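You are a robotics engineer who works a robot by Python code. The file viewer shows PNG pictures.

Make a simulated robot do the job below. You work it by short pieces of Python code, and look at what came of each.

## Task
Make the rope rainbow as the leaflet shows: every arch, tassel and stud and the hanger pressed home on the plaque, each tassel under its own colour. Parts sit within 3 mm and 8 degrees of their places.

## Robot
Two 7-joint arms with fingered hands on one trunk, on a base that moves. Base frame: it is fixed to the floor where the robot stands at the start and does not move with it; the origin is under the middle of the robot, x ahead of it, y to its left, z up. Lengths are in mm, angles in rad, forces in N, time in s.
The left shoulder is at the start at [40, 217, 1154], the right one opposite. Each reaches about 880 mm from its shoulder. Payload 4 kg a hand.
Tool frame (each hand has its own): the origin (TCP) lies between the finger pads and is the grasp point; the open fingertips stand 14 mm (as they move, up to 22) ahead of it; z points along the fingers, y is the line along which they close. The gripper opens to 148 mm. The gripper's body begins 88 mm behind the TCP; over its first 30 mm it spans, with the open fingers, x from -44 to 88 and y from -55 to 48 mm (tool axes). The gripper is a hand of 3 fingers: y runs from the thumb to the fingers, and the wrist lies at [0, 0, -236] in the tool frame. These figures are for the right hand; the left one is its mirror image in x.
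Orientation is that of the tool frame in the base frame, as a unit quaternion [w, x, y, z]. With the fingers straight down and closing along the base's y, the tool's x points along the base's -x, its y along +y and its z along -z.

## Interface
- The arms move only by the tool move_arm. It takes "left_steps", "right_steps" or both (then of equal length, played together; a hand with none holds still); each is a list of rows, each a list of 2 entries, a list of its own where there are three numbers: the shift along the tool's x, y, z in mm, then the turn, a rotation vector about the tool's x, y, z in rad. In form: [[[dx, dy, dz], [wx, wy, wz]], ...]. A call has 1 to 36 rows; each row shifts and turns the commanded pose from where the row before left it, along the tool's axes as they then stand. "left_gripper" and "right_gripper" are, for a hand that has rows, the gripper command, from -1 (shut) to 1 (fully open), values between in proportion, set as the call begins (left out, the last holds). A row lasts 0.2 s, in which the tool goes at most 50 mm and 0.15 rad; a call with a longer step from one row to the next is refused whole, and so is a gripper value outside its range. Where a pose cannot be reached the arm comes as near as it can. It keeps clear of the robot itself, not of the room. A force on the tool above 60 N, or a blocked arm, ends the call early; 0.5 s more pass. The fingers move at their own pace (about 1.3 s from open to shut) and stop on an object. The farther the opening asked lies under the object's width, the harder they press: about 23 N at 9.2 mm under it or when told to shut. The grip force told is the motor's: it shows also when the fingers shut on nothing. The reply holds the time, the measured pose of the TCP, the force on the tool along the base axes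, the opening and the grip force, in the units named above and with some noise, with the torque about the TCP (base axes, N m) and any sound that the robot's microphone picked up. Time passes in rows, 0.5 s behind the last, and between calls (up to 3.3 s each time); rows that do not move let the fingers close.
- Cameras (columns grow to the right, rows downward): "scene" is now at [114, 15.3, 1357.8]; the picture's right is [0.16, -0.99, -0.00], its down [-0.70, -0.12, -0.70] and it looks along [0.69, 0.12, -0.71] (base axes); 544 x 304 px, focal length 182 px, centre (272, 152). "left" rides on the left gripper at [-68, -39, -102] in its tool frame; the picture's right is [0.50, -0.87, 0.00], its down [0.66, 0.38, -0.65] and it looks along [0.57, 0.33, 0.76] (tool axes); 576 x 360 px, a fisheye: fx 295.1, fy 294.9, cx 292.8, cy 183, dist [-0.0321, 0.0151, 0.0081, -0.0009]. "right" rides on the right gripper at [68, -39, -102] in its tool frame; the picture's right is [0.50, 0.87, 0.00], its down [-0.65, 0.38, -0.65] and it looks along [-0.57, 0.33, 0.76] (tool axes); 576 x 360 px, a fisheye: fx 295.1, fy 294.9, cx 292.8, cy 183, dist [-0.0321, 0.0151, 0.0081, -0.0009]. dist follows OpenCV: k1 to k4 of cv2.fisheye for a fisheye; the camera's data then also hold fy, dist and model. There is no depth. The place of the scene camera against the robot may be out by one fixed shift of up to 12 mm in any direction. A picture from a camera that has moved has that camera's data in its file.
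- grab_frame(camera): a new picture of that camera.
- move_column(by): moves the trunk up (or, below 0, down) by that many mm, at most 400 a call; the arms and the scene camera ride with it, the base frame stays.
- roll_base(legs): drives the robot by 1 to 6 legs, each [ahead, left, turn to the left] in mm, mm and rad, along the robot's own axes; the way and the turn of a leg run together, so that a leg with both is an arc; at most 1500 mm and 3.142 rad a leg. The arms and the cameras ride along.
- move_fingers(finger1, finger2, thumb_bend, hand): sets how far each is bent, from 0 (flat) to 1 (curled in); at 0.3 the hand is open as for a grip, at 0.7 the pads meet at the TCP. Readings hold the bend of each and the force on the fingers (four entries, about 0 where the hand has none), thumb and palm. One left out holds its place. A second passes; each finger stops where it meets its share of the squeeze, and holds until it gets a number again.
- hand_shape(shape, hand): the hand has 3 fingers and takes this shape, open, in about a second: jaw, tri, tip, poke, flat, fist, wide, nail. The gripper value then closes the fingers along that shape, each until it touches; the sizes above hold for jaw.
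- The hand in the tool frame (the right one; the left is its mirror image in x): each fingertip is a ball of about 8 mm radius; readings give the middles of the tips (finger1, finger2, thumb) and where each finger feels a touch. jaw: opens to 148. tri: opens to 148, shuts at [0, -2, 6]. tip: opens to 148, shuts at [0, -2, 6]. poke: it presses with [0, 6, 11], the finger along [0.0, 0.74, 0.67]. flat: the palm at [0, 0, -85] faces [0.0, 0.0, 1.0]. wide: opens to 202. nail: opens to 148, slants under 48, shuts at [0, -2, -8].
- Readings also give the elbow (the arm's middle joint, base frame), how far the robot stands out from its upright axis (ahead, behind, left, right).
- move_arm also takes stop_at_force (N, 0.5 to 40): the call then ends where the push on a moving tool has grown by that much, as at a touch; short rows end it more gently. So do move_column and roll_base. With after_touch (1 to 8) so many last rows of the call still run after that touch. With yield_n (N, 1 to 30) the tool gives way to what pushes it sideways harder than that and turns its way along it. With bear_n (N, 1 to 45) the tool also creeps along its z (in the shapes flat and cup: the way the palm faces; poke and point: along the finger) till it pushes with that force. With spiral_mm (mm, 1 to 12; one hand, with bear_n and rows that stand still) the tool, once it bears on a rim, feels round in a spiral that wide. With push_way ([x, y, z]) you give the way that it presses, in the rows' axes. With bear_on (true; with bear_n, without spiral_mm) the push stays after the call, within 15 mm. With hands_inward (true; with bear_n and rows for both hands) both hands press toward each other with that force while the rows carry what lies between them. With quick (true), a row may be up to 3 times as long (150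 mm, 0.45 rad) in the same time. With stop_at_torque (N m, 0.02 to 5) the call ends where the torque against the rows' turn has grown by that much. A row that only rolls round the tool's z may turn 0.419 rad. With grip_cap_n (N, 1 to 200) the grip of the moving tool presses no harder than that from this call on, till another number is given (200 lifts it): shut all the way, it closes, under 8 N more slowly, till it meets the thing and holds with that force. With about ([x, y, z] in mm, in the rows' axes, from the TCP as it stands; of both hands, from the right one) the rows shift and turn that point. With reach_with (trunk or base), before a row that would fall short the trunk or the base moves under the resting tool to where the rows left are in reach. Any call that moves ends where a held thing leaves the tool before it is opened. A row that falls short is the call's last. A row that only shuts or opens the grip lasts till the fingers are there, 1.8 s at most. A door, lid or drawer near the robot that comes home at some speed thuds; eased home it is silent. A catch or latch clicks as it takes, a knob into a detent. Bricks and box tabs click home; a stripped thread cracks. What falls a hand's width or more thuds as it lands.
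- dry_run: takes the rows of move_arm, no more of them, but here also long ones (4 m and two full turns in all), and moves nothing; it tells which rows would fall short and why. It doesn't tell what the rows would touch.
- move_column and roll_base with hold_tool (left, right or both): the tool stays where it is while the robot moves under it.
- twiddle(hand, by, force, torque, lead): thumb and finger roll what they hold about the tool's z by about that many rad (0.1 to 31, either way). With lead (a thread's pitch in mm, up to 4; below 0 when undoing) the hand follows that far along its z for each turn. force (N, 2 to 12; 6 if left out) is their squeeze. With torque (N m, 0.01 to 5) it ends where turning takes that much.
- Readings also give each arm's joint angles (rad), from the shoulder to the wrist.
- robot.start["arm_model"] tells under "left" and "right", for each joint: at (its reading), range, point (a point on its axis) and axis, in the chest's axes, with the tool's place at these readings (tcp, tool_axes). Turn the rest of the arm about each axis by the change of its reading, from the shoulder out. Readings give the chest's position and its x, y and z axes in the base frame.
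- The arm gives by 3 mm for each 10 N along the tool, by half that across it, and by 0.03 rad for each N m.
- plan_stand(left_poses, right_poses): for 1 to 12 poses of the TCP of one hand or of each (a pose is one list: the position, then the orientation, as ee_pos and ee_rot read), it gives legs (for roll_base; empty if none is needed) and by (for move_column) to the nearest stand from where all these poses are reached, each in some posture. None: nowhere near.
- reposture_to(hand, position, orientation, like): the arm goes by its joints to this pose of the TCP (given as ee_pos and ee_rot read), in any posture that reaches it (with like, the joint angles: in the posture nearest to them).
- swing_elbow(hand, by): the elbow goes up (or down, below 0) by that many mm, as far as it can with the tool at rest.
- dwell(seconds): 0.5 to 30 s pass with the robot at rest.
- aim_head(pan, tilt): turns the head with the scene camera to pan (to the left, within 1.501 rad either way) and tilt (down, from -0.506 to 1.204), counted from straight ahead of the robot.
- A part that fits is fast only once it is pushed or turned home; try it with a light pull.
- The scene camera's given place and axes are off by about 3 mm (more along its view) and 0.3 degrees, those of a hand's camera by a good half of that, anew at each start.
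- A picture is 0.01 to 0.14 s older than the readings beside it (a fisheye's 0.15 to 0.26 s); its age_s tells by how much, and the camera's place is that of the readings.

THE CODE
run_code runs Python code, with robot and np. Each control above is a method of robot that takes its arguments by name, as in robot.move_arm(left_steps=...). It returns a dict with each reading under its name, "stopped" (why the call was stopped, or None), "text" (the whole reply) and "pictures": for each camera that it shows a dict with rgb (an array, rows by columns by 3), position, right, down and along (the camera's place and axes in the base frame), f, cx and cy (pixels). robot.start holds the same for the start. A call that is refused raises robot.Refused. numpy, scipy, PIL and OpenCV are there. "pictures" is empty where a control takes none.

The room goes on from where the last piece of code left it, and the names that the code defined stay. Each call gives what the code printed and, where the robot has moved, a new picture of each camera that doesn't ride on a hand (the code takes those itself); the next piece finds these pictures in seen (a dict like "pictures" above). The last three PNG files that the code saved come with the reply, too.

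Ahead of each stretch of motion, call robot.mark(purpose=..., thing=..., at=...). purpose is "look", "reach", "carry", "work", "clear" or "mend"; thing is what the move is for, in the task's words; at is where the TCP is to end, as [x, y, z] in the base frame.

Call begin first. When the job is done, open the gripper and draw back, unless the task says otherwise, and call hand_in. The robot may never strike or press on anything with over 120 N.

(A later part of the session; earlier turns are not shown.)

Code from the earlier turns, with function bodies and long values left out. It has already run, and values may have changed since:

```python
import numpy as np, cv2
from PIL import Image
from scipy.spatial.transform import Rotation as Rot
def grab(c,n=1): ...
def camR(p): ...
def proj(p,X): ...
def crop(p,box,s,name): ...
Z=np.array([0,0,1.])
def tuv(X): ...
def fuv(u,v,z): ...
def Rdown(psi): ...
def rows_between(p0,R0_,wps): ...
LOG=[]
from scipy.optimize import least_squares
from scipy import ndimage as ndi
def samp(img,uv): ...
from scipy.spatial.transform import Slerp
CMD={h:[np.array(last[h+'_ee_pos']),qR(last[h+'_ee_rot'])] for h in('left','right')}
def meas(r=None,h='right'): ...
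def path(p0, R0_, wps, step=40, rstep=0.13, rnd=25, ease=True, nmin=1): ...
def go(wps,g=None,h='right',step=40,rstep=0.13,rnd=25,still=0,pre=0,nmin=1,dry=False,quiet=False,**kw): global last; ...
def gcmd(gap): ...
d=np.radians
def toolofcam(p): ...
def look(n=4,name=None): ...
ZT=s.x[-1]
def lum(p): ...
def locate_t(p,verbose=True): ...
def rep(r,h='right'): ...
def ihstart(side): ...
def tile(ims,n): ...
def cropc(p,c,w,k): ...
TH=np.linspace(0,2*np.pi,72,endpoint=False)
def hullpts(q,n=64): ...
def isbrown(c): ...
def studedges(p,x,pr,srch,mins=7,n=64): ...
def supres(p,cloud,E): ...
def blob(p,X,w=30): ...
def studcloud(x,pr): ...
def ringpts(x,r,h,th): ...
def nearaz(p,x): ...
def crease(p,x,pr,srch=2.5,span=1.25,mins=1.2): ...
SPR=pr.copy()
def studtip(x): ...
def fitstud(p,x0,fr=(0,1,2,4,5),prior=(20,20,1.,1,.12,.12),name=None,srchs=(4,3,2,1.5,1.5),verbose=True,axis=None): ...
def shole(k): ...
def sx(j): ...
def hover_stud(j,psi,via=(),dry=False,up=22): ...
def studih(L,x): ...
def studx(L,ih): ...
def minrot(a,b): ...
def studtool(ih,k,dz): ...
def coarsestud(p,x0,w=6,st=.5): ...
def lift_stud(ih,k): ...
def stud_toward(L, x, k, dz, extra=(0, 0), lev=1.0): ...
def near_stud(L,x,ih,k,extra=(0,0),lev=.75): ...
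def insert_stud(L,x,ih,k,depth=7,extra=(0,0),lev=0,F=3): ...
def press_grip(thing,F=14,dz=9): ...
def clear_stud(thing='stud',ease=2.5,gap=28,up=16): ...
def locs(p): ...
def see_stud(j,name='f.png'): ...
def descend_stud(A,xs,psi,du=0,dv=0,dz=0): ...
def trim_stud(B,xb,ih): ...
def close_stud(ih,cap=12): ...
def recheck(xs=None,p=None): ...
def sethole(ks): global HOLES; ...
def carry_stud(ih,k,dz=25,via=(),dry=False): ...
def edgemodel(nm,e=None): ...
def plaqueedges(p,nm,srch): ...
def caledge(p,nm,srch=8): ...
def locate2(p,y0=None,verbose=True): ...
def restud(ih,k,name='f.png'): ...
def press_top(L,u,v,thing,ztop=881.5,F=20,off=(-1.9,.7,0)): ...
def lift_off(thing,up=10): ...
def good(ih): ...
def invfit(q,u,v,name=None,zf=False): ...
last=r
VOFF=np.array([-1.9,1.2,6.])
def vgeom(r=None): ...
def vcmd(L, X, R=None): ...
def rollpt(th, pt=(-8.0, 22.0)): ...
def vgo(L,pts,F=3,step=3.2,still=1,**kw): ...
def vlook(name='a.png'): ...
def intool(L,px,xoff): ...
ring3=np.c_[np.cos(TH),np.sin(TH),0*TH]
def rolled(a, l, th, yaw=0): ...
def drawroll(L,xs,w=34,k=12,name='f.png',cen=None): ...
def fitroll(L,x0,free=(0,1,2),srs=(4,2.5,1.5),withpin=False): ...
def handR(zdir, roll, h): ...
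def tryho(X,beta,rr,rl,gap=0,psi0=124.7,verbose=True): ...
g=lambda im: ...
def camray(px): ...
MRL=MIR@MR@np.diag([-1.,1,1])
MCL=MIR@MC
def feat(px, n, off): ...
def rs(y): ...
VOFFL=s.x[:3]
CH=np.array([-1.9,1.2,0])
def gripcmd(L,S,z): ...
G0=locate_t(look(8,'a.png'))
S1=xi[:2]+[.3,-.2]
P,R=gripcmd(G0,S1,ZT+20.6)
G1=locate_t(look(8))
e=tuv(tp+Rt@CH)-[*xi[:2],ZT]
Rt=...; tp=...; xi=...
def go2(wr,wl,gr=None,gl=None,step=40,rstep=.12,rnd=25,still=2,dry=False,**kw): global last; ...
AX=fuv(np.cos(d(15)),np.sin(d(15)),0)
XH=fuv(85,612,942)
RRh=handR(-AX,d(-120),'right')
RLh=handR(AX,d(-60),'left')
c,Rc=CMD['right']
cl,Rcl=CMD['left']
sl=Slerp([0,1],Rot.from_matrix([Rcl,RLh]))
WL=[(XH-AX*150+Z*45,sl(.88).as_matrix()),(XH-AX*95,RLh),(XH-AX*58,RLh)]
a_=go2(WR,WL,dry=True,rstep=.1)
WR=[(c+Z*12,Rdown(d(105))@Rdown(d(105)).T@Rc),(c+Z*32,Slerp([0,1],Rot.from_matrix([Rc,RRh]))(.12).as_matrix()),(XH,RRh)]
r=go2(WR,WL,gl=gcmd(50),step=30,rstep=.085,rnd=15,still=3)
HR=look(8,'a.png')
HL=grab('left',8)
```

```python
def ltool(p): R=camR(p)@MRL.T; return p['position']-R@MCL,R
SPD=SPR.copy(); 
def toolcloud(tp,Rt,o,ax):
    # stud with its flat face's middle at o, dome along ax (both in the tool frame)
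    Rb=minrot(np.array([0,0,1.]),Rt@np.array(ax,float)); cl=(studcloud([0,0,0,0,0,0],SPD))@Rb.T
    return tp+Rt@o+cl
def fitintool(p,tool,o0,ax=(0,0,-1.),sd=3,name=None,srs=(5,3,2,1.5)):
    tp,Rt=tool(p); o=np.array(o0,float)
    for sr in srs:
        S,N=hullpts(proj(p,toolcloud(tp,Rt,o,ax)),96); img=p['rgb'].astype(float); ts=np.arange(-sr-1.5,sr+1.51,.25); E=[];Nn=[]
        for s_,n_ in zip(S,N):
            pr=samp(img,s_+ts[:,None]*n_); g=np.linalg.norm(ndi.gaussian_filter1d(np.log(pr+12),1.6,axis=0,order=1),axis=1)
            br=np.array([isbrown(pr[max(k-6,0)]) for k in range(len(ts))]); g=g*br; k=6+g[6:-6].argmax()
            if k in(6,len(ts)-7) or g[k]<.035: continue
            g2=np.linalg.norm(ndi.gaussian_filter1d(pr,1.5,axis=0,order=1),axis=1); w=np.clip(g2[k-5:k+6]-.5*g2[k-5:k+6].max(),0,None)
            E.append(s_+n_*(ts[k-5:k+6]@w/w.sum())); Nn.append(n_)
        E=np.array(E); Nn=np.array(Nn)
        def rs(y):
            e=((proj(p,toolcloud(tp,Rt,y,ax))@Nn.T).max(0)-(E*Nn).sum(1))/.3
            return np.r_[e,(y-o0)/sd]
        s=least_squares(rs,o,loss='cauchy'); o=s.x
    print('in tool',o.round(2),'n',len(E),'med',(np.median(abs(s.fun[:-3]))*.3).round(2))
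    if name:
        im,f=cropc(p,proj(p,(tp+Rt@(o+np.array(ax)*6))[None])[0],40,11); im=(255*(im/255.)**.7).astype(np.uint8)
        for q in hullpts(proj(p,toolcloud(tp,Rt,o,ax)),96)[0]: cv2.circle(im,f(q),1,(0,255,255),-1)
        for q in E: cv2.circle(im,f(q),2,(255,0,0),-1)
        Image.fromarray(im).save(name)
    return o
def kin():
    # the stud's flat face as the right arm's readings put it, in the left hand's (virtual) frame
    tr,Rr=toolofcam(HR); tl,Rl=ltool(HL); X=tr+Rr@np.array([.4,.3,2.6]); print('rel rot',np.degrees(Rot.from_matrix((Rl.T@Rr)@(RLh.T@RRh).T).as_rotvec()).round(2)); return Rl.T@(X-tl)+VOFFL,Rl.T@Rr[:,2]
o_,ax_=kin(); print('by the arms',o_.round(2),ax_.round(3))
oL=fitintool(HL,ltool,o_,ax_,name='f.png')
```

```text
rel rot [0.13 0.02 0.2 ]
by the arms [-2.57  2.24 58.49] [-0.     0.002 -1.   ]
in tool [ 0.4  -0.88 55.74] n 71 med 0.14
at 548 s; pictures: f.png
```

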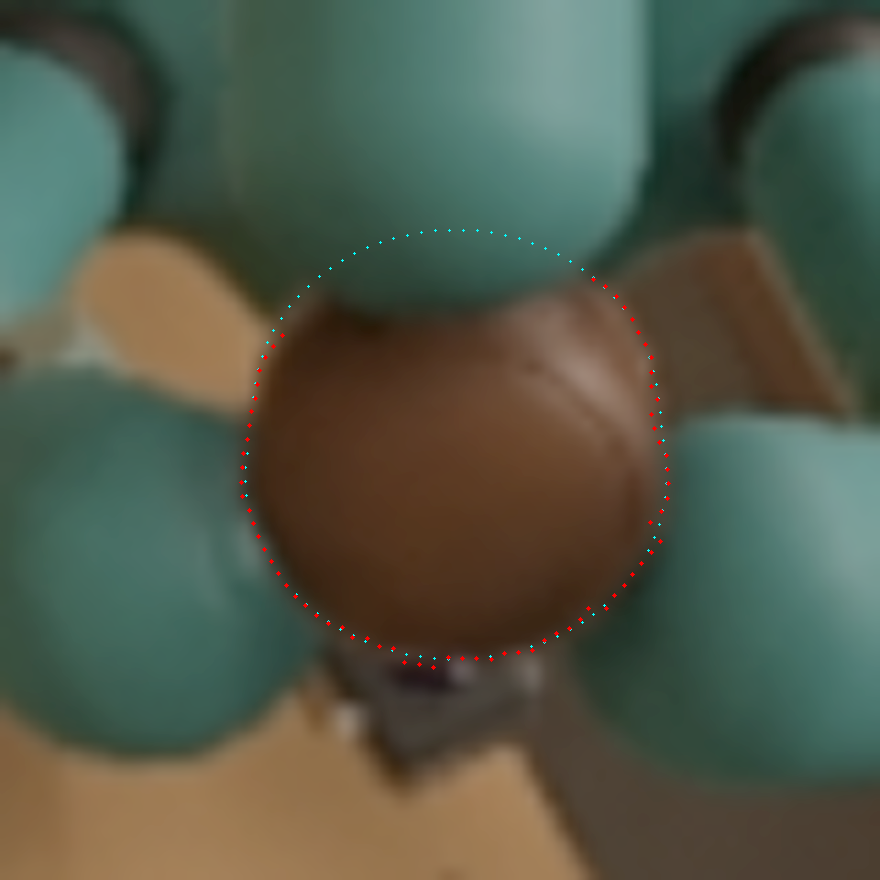

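```python
IHL=np.array([.5,1.2,13.6])
def lookL(n=8,name=None):
    p=grab('left',n); p['cmd']=[CMD['left'][0].copy(),CMD['left'][1].copy()]
    if name: crop(p,(0,0,576,360),3,name)
    return p
cl,Rcl=CMD['left']; P=cl+ltool(HL)[1]@(oL-IHL)
go([(P,Rcl)],h='left',dry=True,step=10)
robot.mark(purpose='mend',thing='stud',at=P.tolist())
r=go([(P-AX*20,Rcl),(P,Rcl)],h='left',step=8,rnd=6,still=2,stop_at_force=3)
if r['stopped']: CMD['left'][1]=Rcl
HR=look(8,'a.png'); HL=lookL(8,'b.png'); o_,ax_=kin(); print('by the arms',o_.round(2))
oL=fitintool(HL,ltool,IHL,ax_,name='f.png')
```

```text
6 every row is in reach
left fingertips at the last pose, as now bent (base frame): [[628.0, 131.0, 928.0], [579.0, 99.0, 928.0], [604.0, 115.0, 978.0]]
t=551.0 stop= uvz=[ 68.6 607.1 945.1] psi=43.7 zax=[ 0.965  0.261 -0.002] F=[ 0.2 -0.4 -0.3] gap=49.0 grip=0.0 ff=[0.0, 0.0, 0.0, 0.0, 0.0, 0.0] tips=[[-28.9, 17.5, 5.8], [29.5, 16.6, 5.7], [0.3, -33.2, 5.8]]  []
cam-tool [ 84.9 615.2 940.9] -meas [ 0.1  1.3 -0.4] -cmd [-0.1  3.2 -1.1] rot-cmd [0.0017 0.0027 0.0001]
rel rot [ 0.   -0.14  0.11]
by the arms [-3.51  4.66 17.13]
in tool [-0.5   3.34 16.5 ] n 66 med 0.16
at 551 s; pictures: scene, a.png, b.png, f.png
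```

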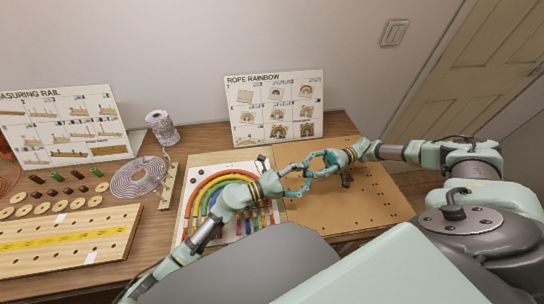

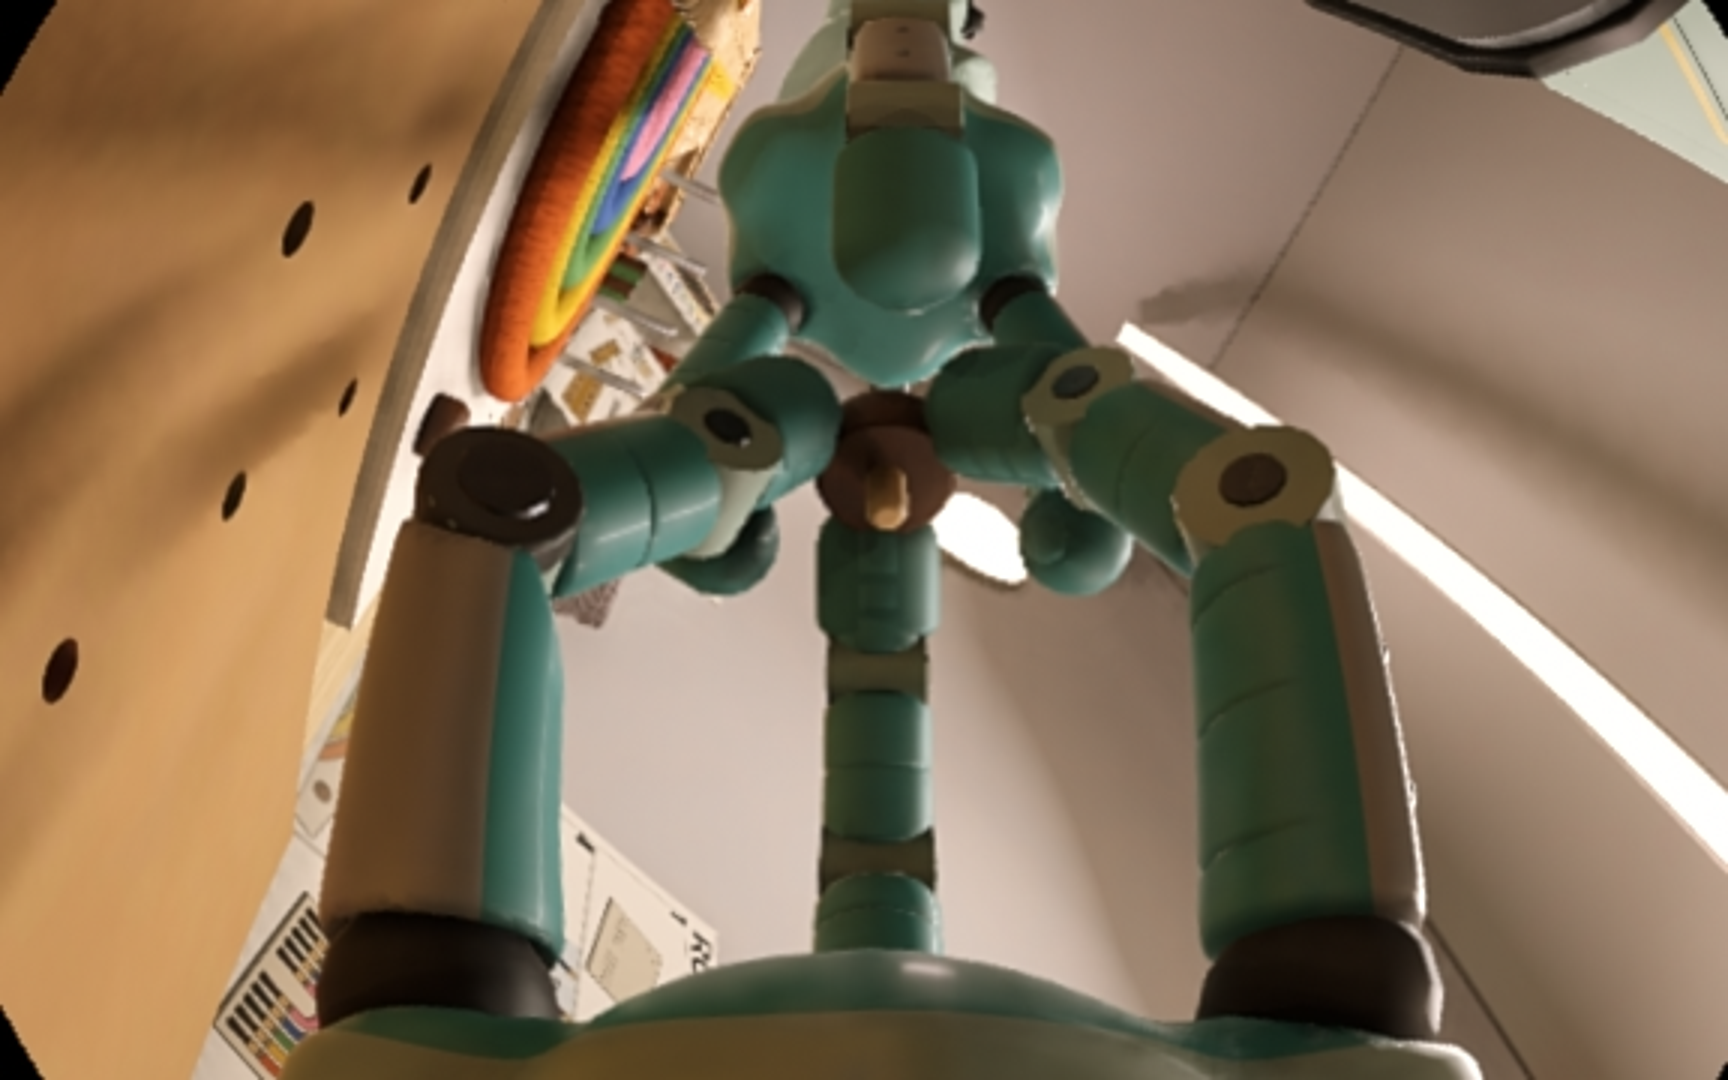

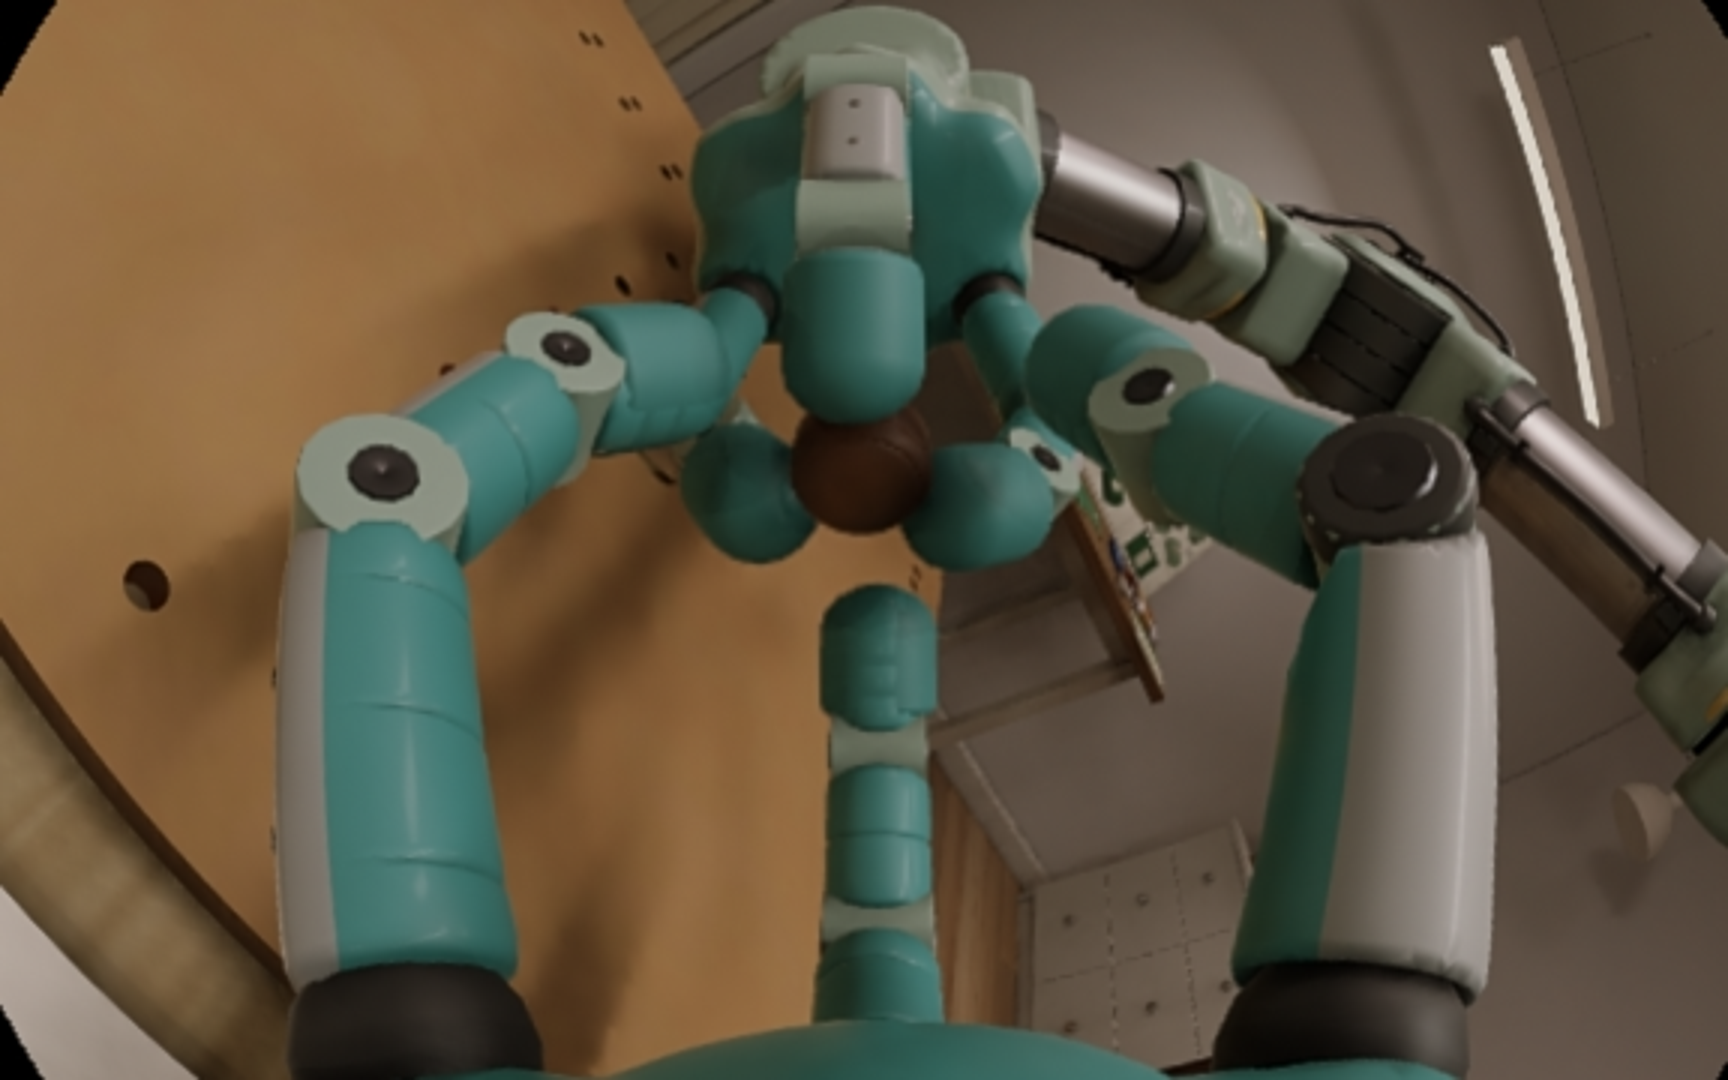

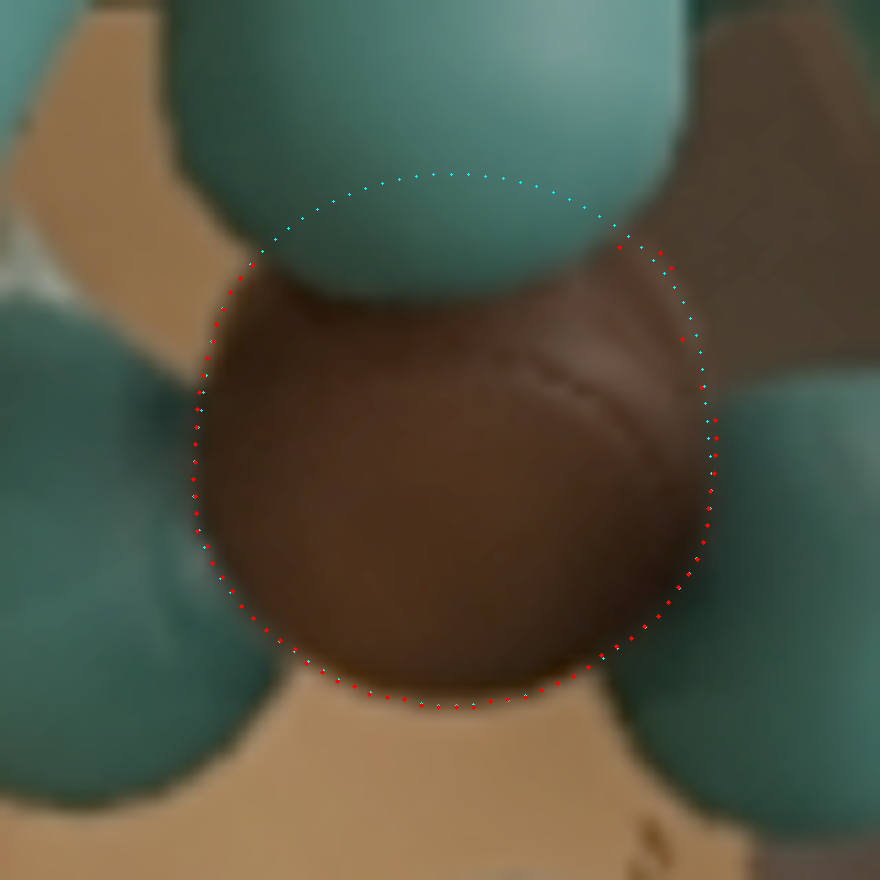

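```python
def ballring(p,cen,r=8):
    dv=cen-p['position']; dv/=np.linalg.norm(dv); a=np.cross(dv,p['down']); a/=np.linalg.norm(a); b=np.cross(dv,a); return proj(p,cen+r*(np.cos(TH)[:,None]*a+np.sin(TH)[:,None]*b))
def cross(oL,name='f.png'):
    tr,Rr=toolofcam(HR); tl,Rl=ltool(HL); X=tr+Rr@(np.array([.4,.3,2.6])+VOFF); ims=[]
    im,f=cropc(HR,proj(HR,X[None])[0]-[0,15],90,5); im=(255*(im/255.)**.6).astype(np.uint8)
    for t in np.array(last['left_fingertips']):
        for q in ballring(HR,X+Rl@(t+VOFFL-oL)): cv2.circle(im,f(q),1,(255,255,0),-1)
    for t in np.array(last['right_fingertips']):
        for q in ballring(HR,tr+Rr@(t+VOFF)): cv2.circle(im,f(q),1,(0,255,0),-1)
    for q in proj(HR,X+(ring3*10.1)@Rr.T): cv2.circle(im,f(q),1,(0,255,255),-1)
    ims.append(im); XL=tl+Rl@oL
    im,f=cropc(HL,proj(HL,XL[None])[0]+[0,15],90,5); im=(255*(im/255.)**.6).astype(np.uint8)
    for t in np.array(last['right_fingertips']):
        for q in ballring(HL,XL+Rr@(t-[.4,.3,2.6])): cv2.circle(im,f(q),1,(0,255,0),-1)
    for t in np.array(last['left_fingertips']):
        for q in ballring(HL,tl+Rl@(t+VOFFL)): cv2.circle(im,f(q),1,(255,255,0),-1)
    ims.append(im); Image.fromarray(np.hstack(ims)).save(name)
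cross(oL)
```

```text
at 551 s; pictures: f.png
```

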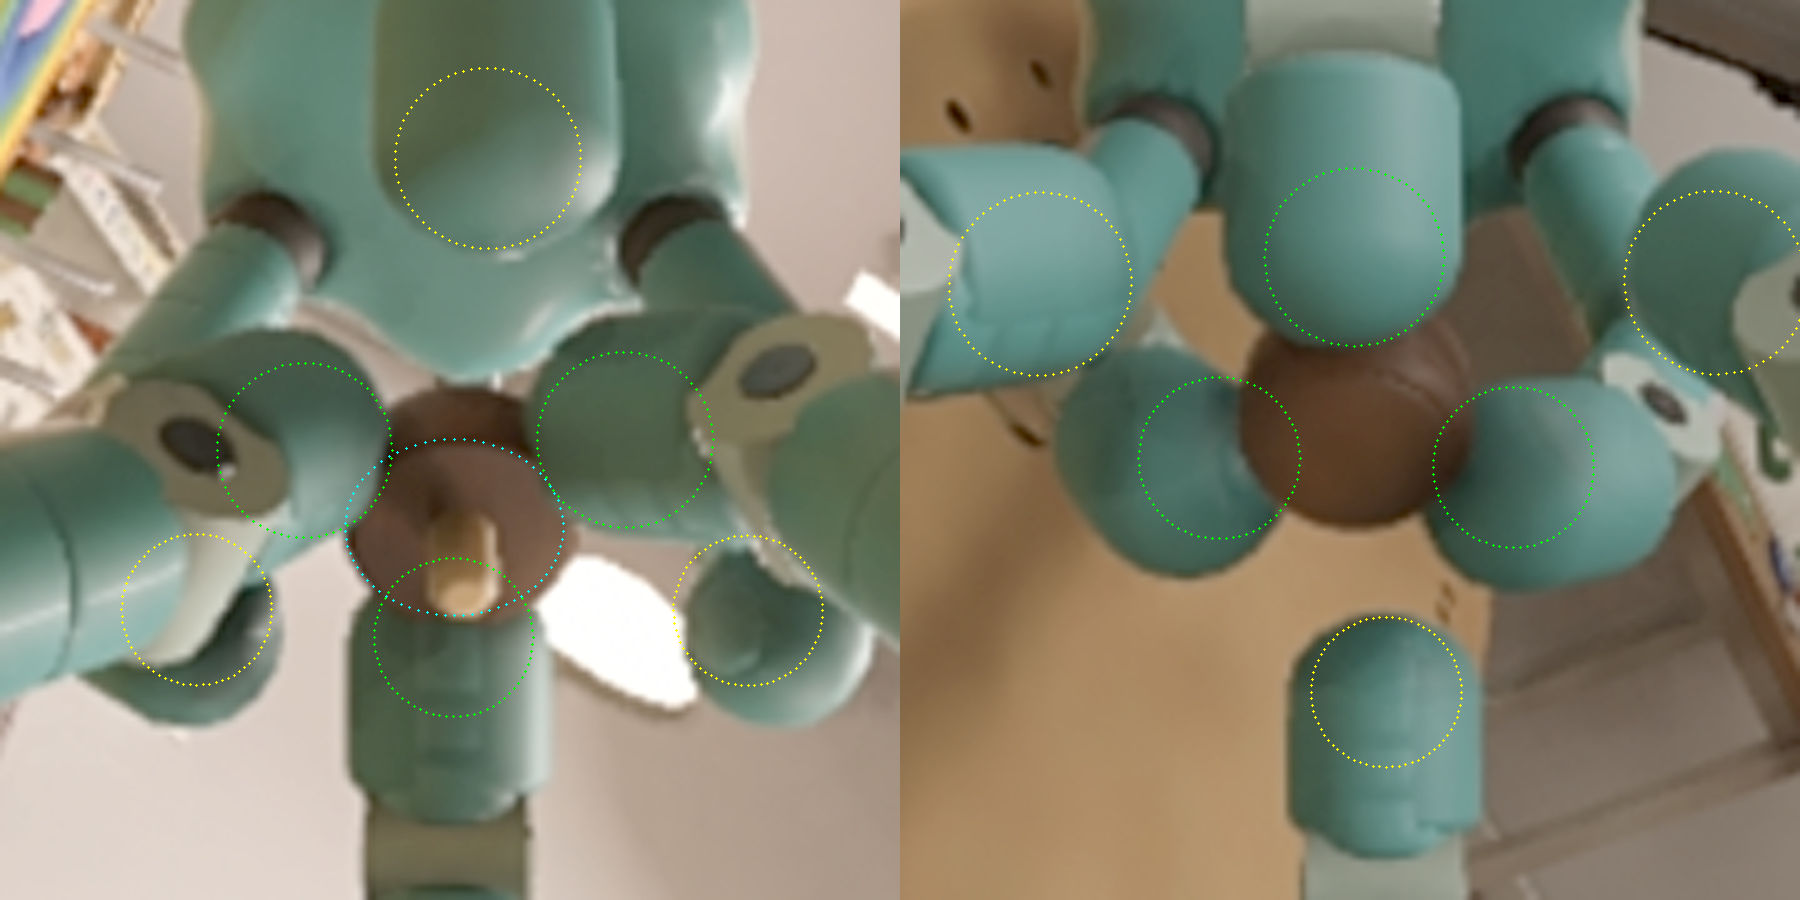

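```python
IHL=np.array([.3,1.2,13.8])
cl,Rcl=CMD['left']; P=cl+ltool(HL)[1]@(oL-IHL)
r=go([(P,Rcl)],h='left',step=3,still=2,stop_at_force=3)
if r['stopped']: CMD['left'][1]=Rcl
HR=look(8); HL=lookL(8); o_,ax_=kin(); print('by the arms',o_.round(2))
oL=fitintool(HL,ltool,IHL,ax_); cross(oL)
```

```text
t=552.2 stop= uvz=[ 71.6 609.2 942.6] psi=43.7 zax=[ 0.965  0.261 -0.002] F=[-0.3  0.2 -0.9] gap=49.0 grip=0.0 ff=[0.1, 0.0, 0.0, 0.1, 0.1, 0.1] tips=[[-28.9, 17.5, 5.8], [29.5, 16.6, 5.7], [0.3, -33.2, 5.8]]  []
cam-tool [ 84.9 615.2 940.9] -meas [ 0.1  1.2 -0.3] -cmd [-0.1  3.2 -1.1] rot-cmd [0.0017 0.0027 0.0001]
rel rot [-0.   -0.05  0.1 ]
by the arms [-0.19  2.44 13.35]
in tool [ 1.41  1.41 14.06] n 66 med 0.18
at 552 s; pictures: scene, f.png
```

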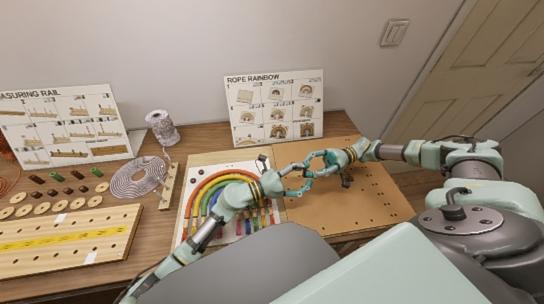

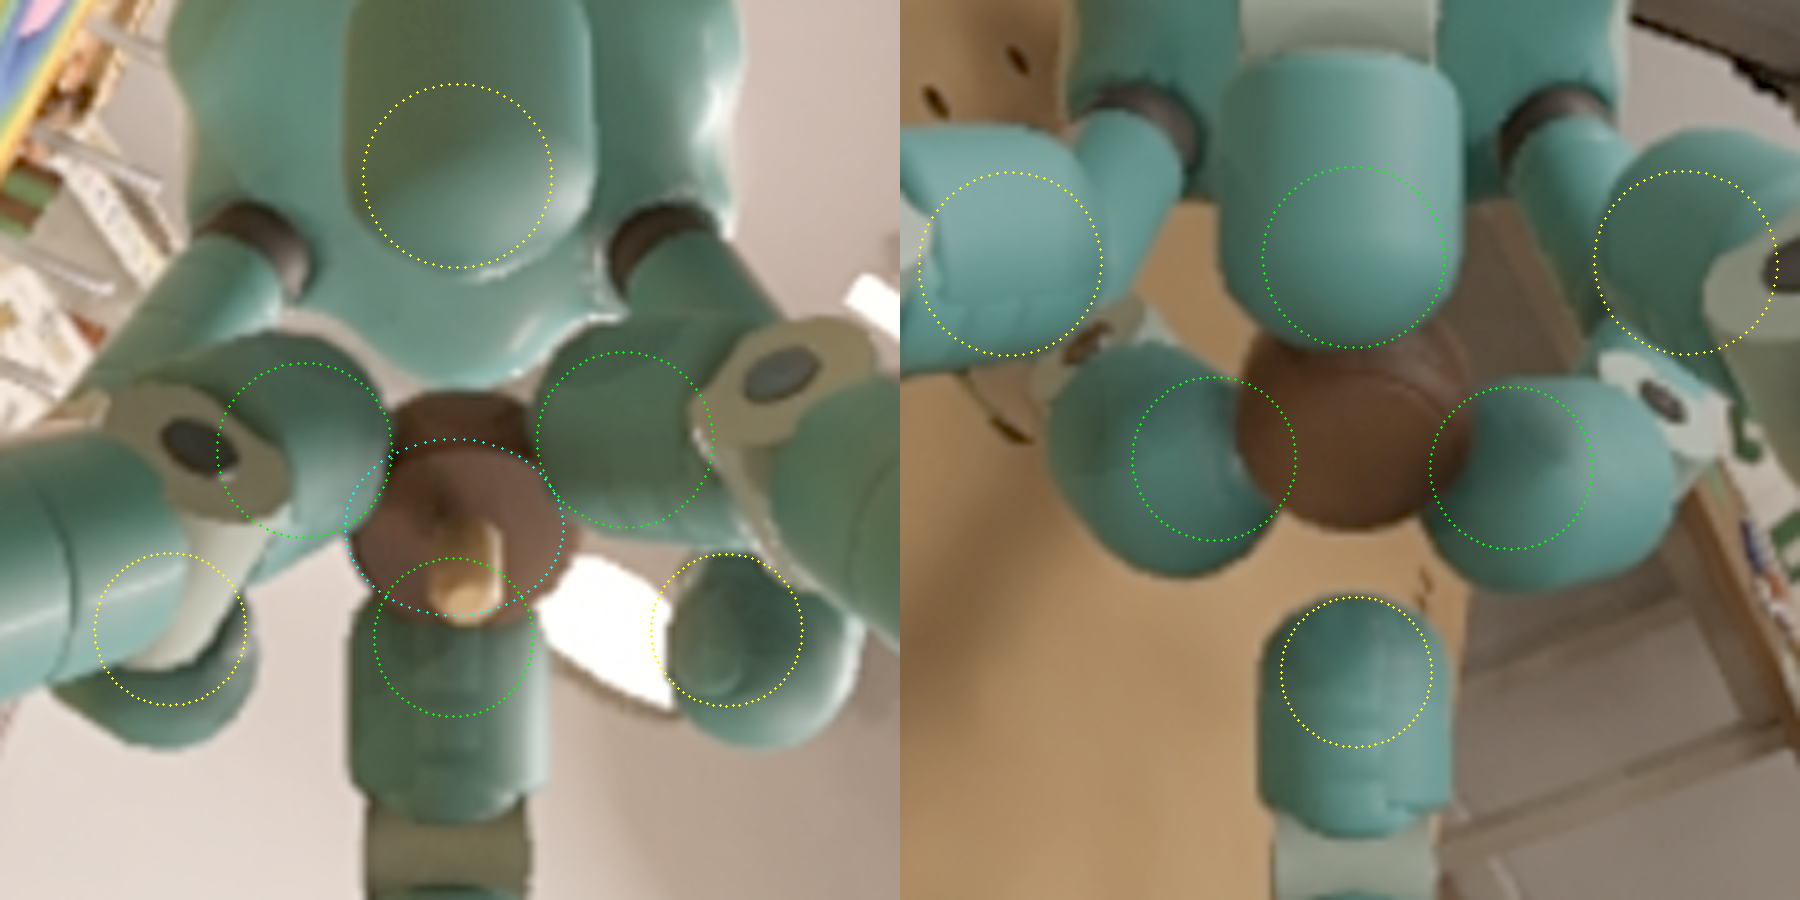

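```python
r=go([tuple(CMD['left'])],h='left',g=-1,grip_cap_n=15,still=4); rep(r,'right')
print('L touch',r.get('left_touch'),r['left_bend'],'R touch',r.get('right_touch'),r['right_bend'])
HR=look(8); HL=lookL(8); o_,ax_=kin(); oL=fitintool(HL,ltool,IHL,ax_); cross(oL)
```

```text
t=554.6 stop= uvz=[ 72.  609.2 942.8] psi=43.7 zax=[ 0.965  0.261 -0.002] F=[ 1.2 -0.3  1.4] gap=14.9 grip=10.5 ff=[9.1, 10.5, 0.1, 0.1, 11.8, 0.1] tips=[[-13.7, 8.5, 6.3], [15.7, 8.5, 5.8], [0.2, -14.8, 5.2]]  []
t=554.6 stop= uvz=[ 84.6 613.9 941.1] psi=192.6 zax=[-0.966 -0.258 -0.   ] F=[-0.5 -0.2 -0.3] gap=17.7 grip=14.4 ff=[13.4, 14.4, 0.1, 0.1, 14.8, 0.1] tips=[[15.8, 9.3, 4.7], [-13.0, 8.0, 5.6], [0.1, -15.3, 4.9]]  []
L touch [[-8.9, 5.0, 5.5], [9.7, 5.9, 5.9], [0.9, -10.3, 5.2]] [0.66, 0.65, 0.66] R touch [[10.3, 6.1, 5.2], [-9.6, 4.9, 6.3], [-0.6, -10.5, 5.0]] [0.65, 0.66, 0.65]
cam-tool [ 84.7 615.2 940.7] -meas [ 0.1  1.3 -0.4] -cmd [-0.3  3.2 -1.3] rot-cmd [0.002  0.0028 0.0002]
rel rot [-0.04 -0.06  0.16]
in tool [ 3.47  3.15 16.21] n 44 med 0.2
at 555 s; pictures: scene, f.png
```

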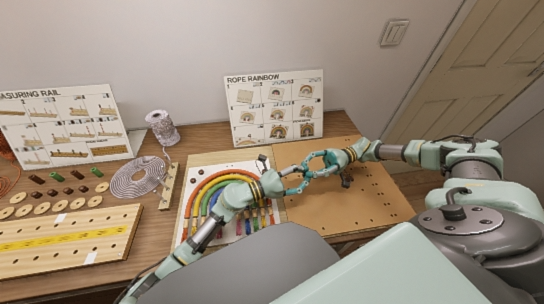

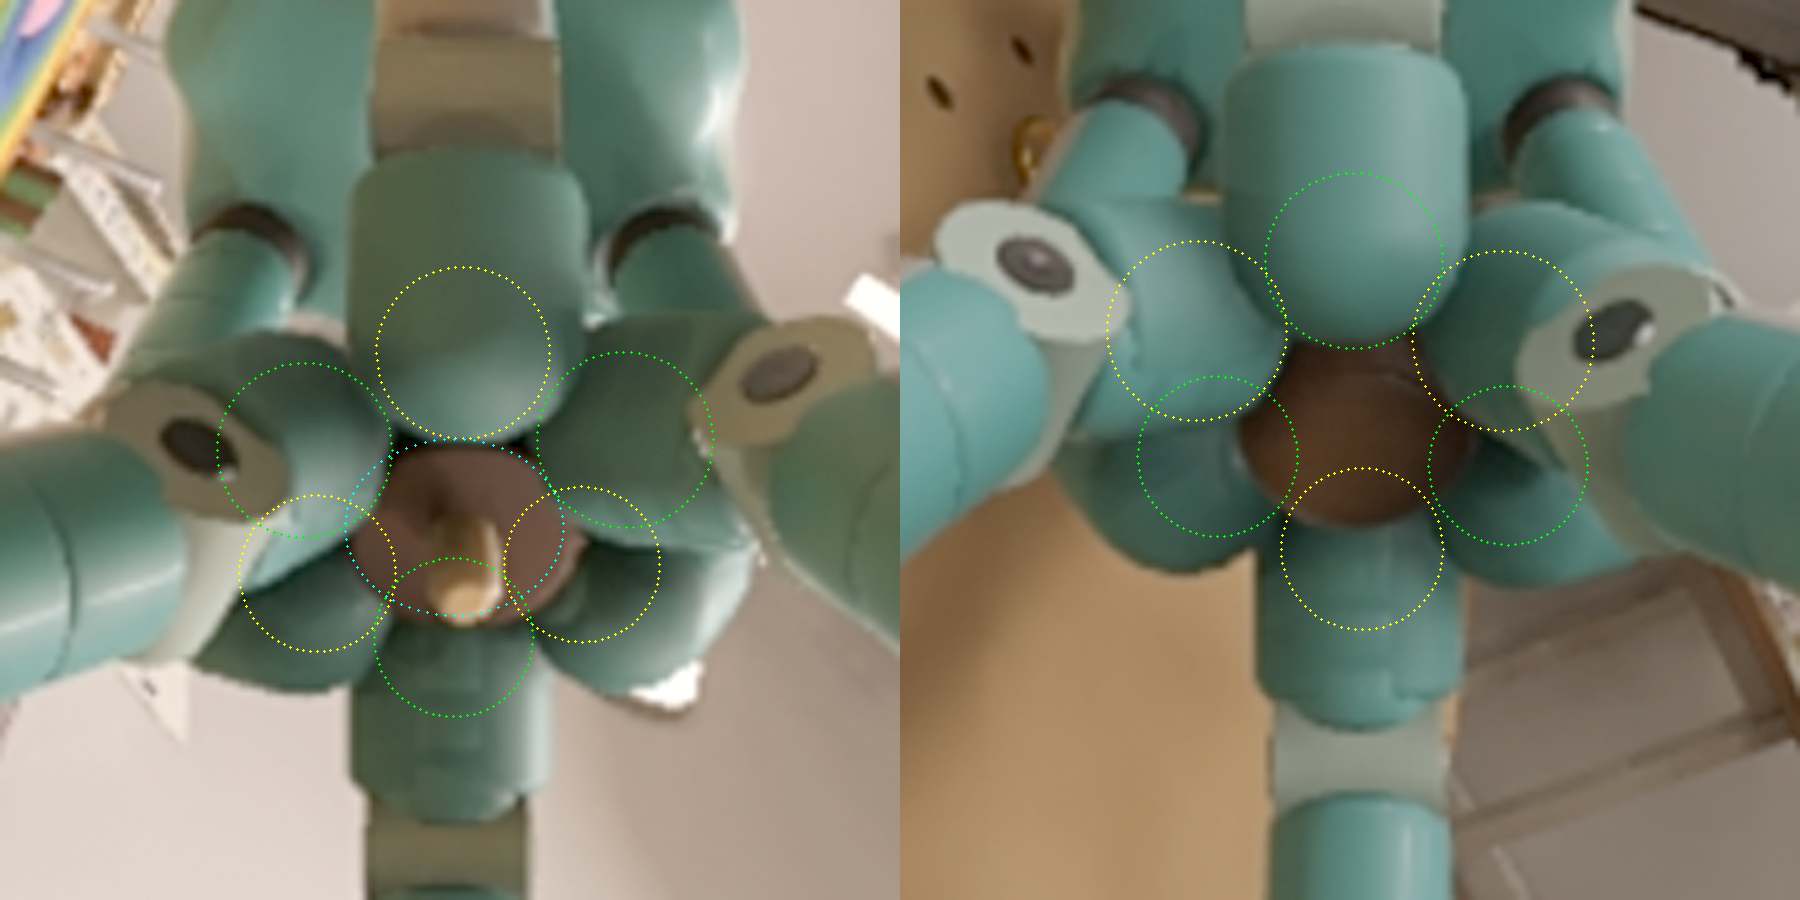

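```python
c,Rc=CMD['right']; robot.mark(purpose='mend',thing='stud',at=(c+AX*35).tolist())
r=go([(c+AX*35,Rc)],g=gcmd(46),pre=3,step=12,still=0); rep(r,'left'); print('L touch',r.get('left_touch'),r['left_bend'])
HR=look(8,'a.png'); HL=lookL(8,'b.png'); oL=fitintool(HL,ltool,IHL,(0,0,-1.),name='f.png')
```

```text
t=557.3 stop= uvz=[117.9 622.5 942.9] psi=192.6 zax=[-0.966 -0.258 -0.   ] F=[ 0.1  0.4 -0.7] gap=47.2 grip=0.1 ff=[0.1, 0.0, 0.1, 0.1, 0.0, 0.0] tips=[[27.0, 14.9, 4.9], [-26.6, 15.1, 5.7], [0.1, -31.2, 5.0]]  []
t=557.3 stop= uvz=[ 71.7 609.1 942.6] psi=43.7 zax=[ 0.965  0.261 -0.002] F=[ 0.1 -0.  -0.7] gap=14.2 grip=10.6 ff=[9.0, 10.4, 0.0, 0.0, 11.5, 0.0] tips=[[-14.1, 7.7, 5.4], [14.8, 7.3, 6.0], [0.2, -14.8, 5.2]]  []
L touch [[-9.3, 4.7, 5.7], [10.0, 6.3, 6.3], [0.8, -9.6, 5.8]] [0.66, 0.65, 0.66]
cam-tool [117.9 623.6 939.8] -meas [ 0.   1.1 -3.1] -cmd [-0.9  2.6 -2.2] rot-cmd [ 0.0006  0.0021 -0.0024]
in tool [ 0.42  1.25 12.7 ] n 53 med 0.23
at 557 s; pictures: scene, a.png, b.png, f.png
```

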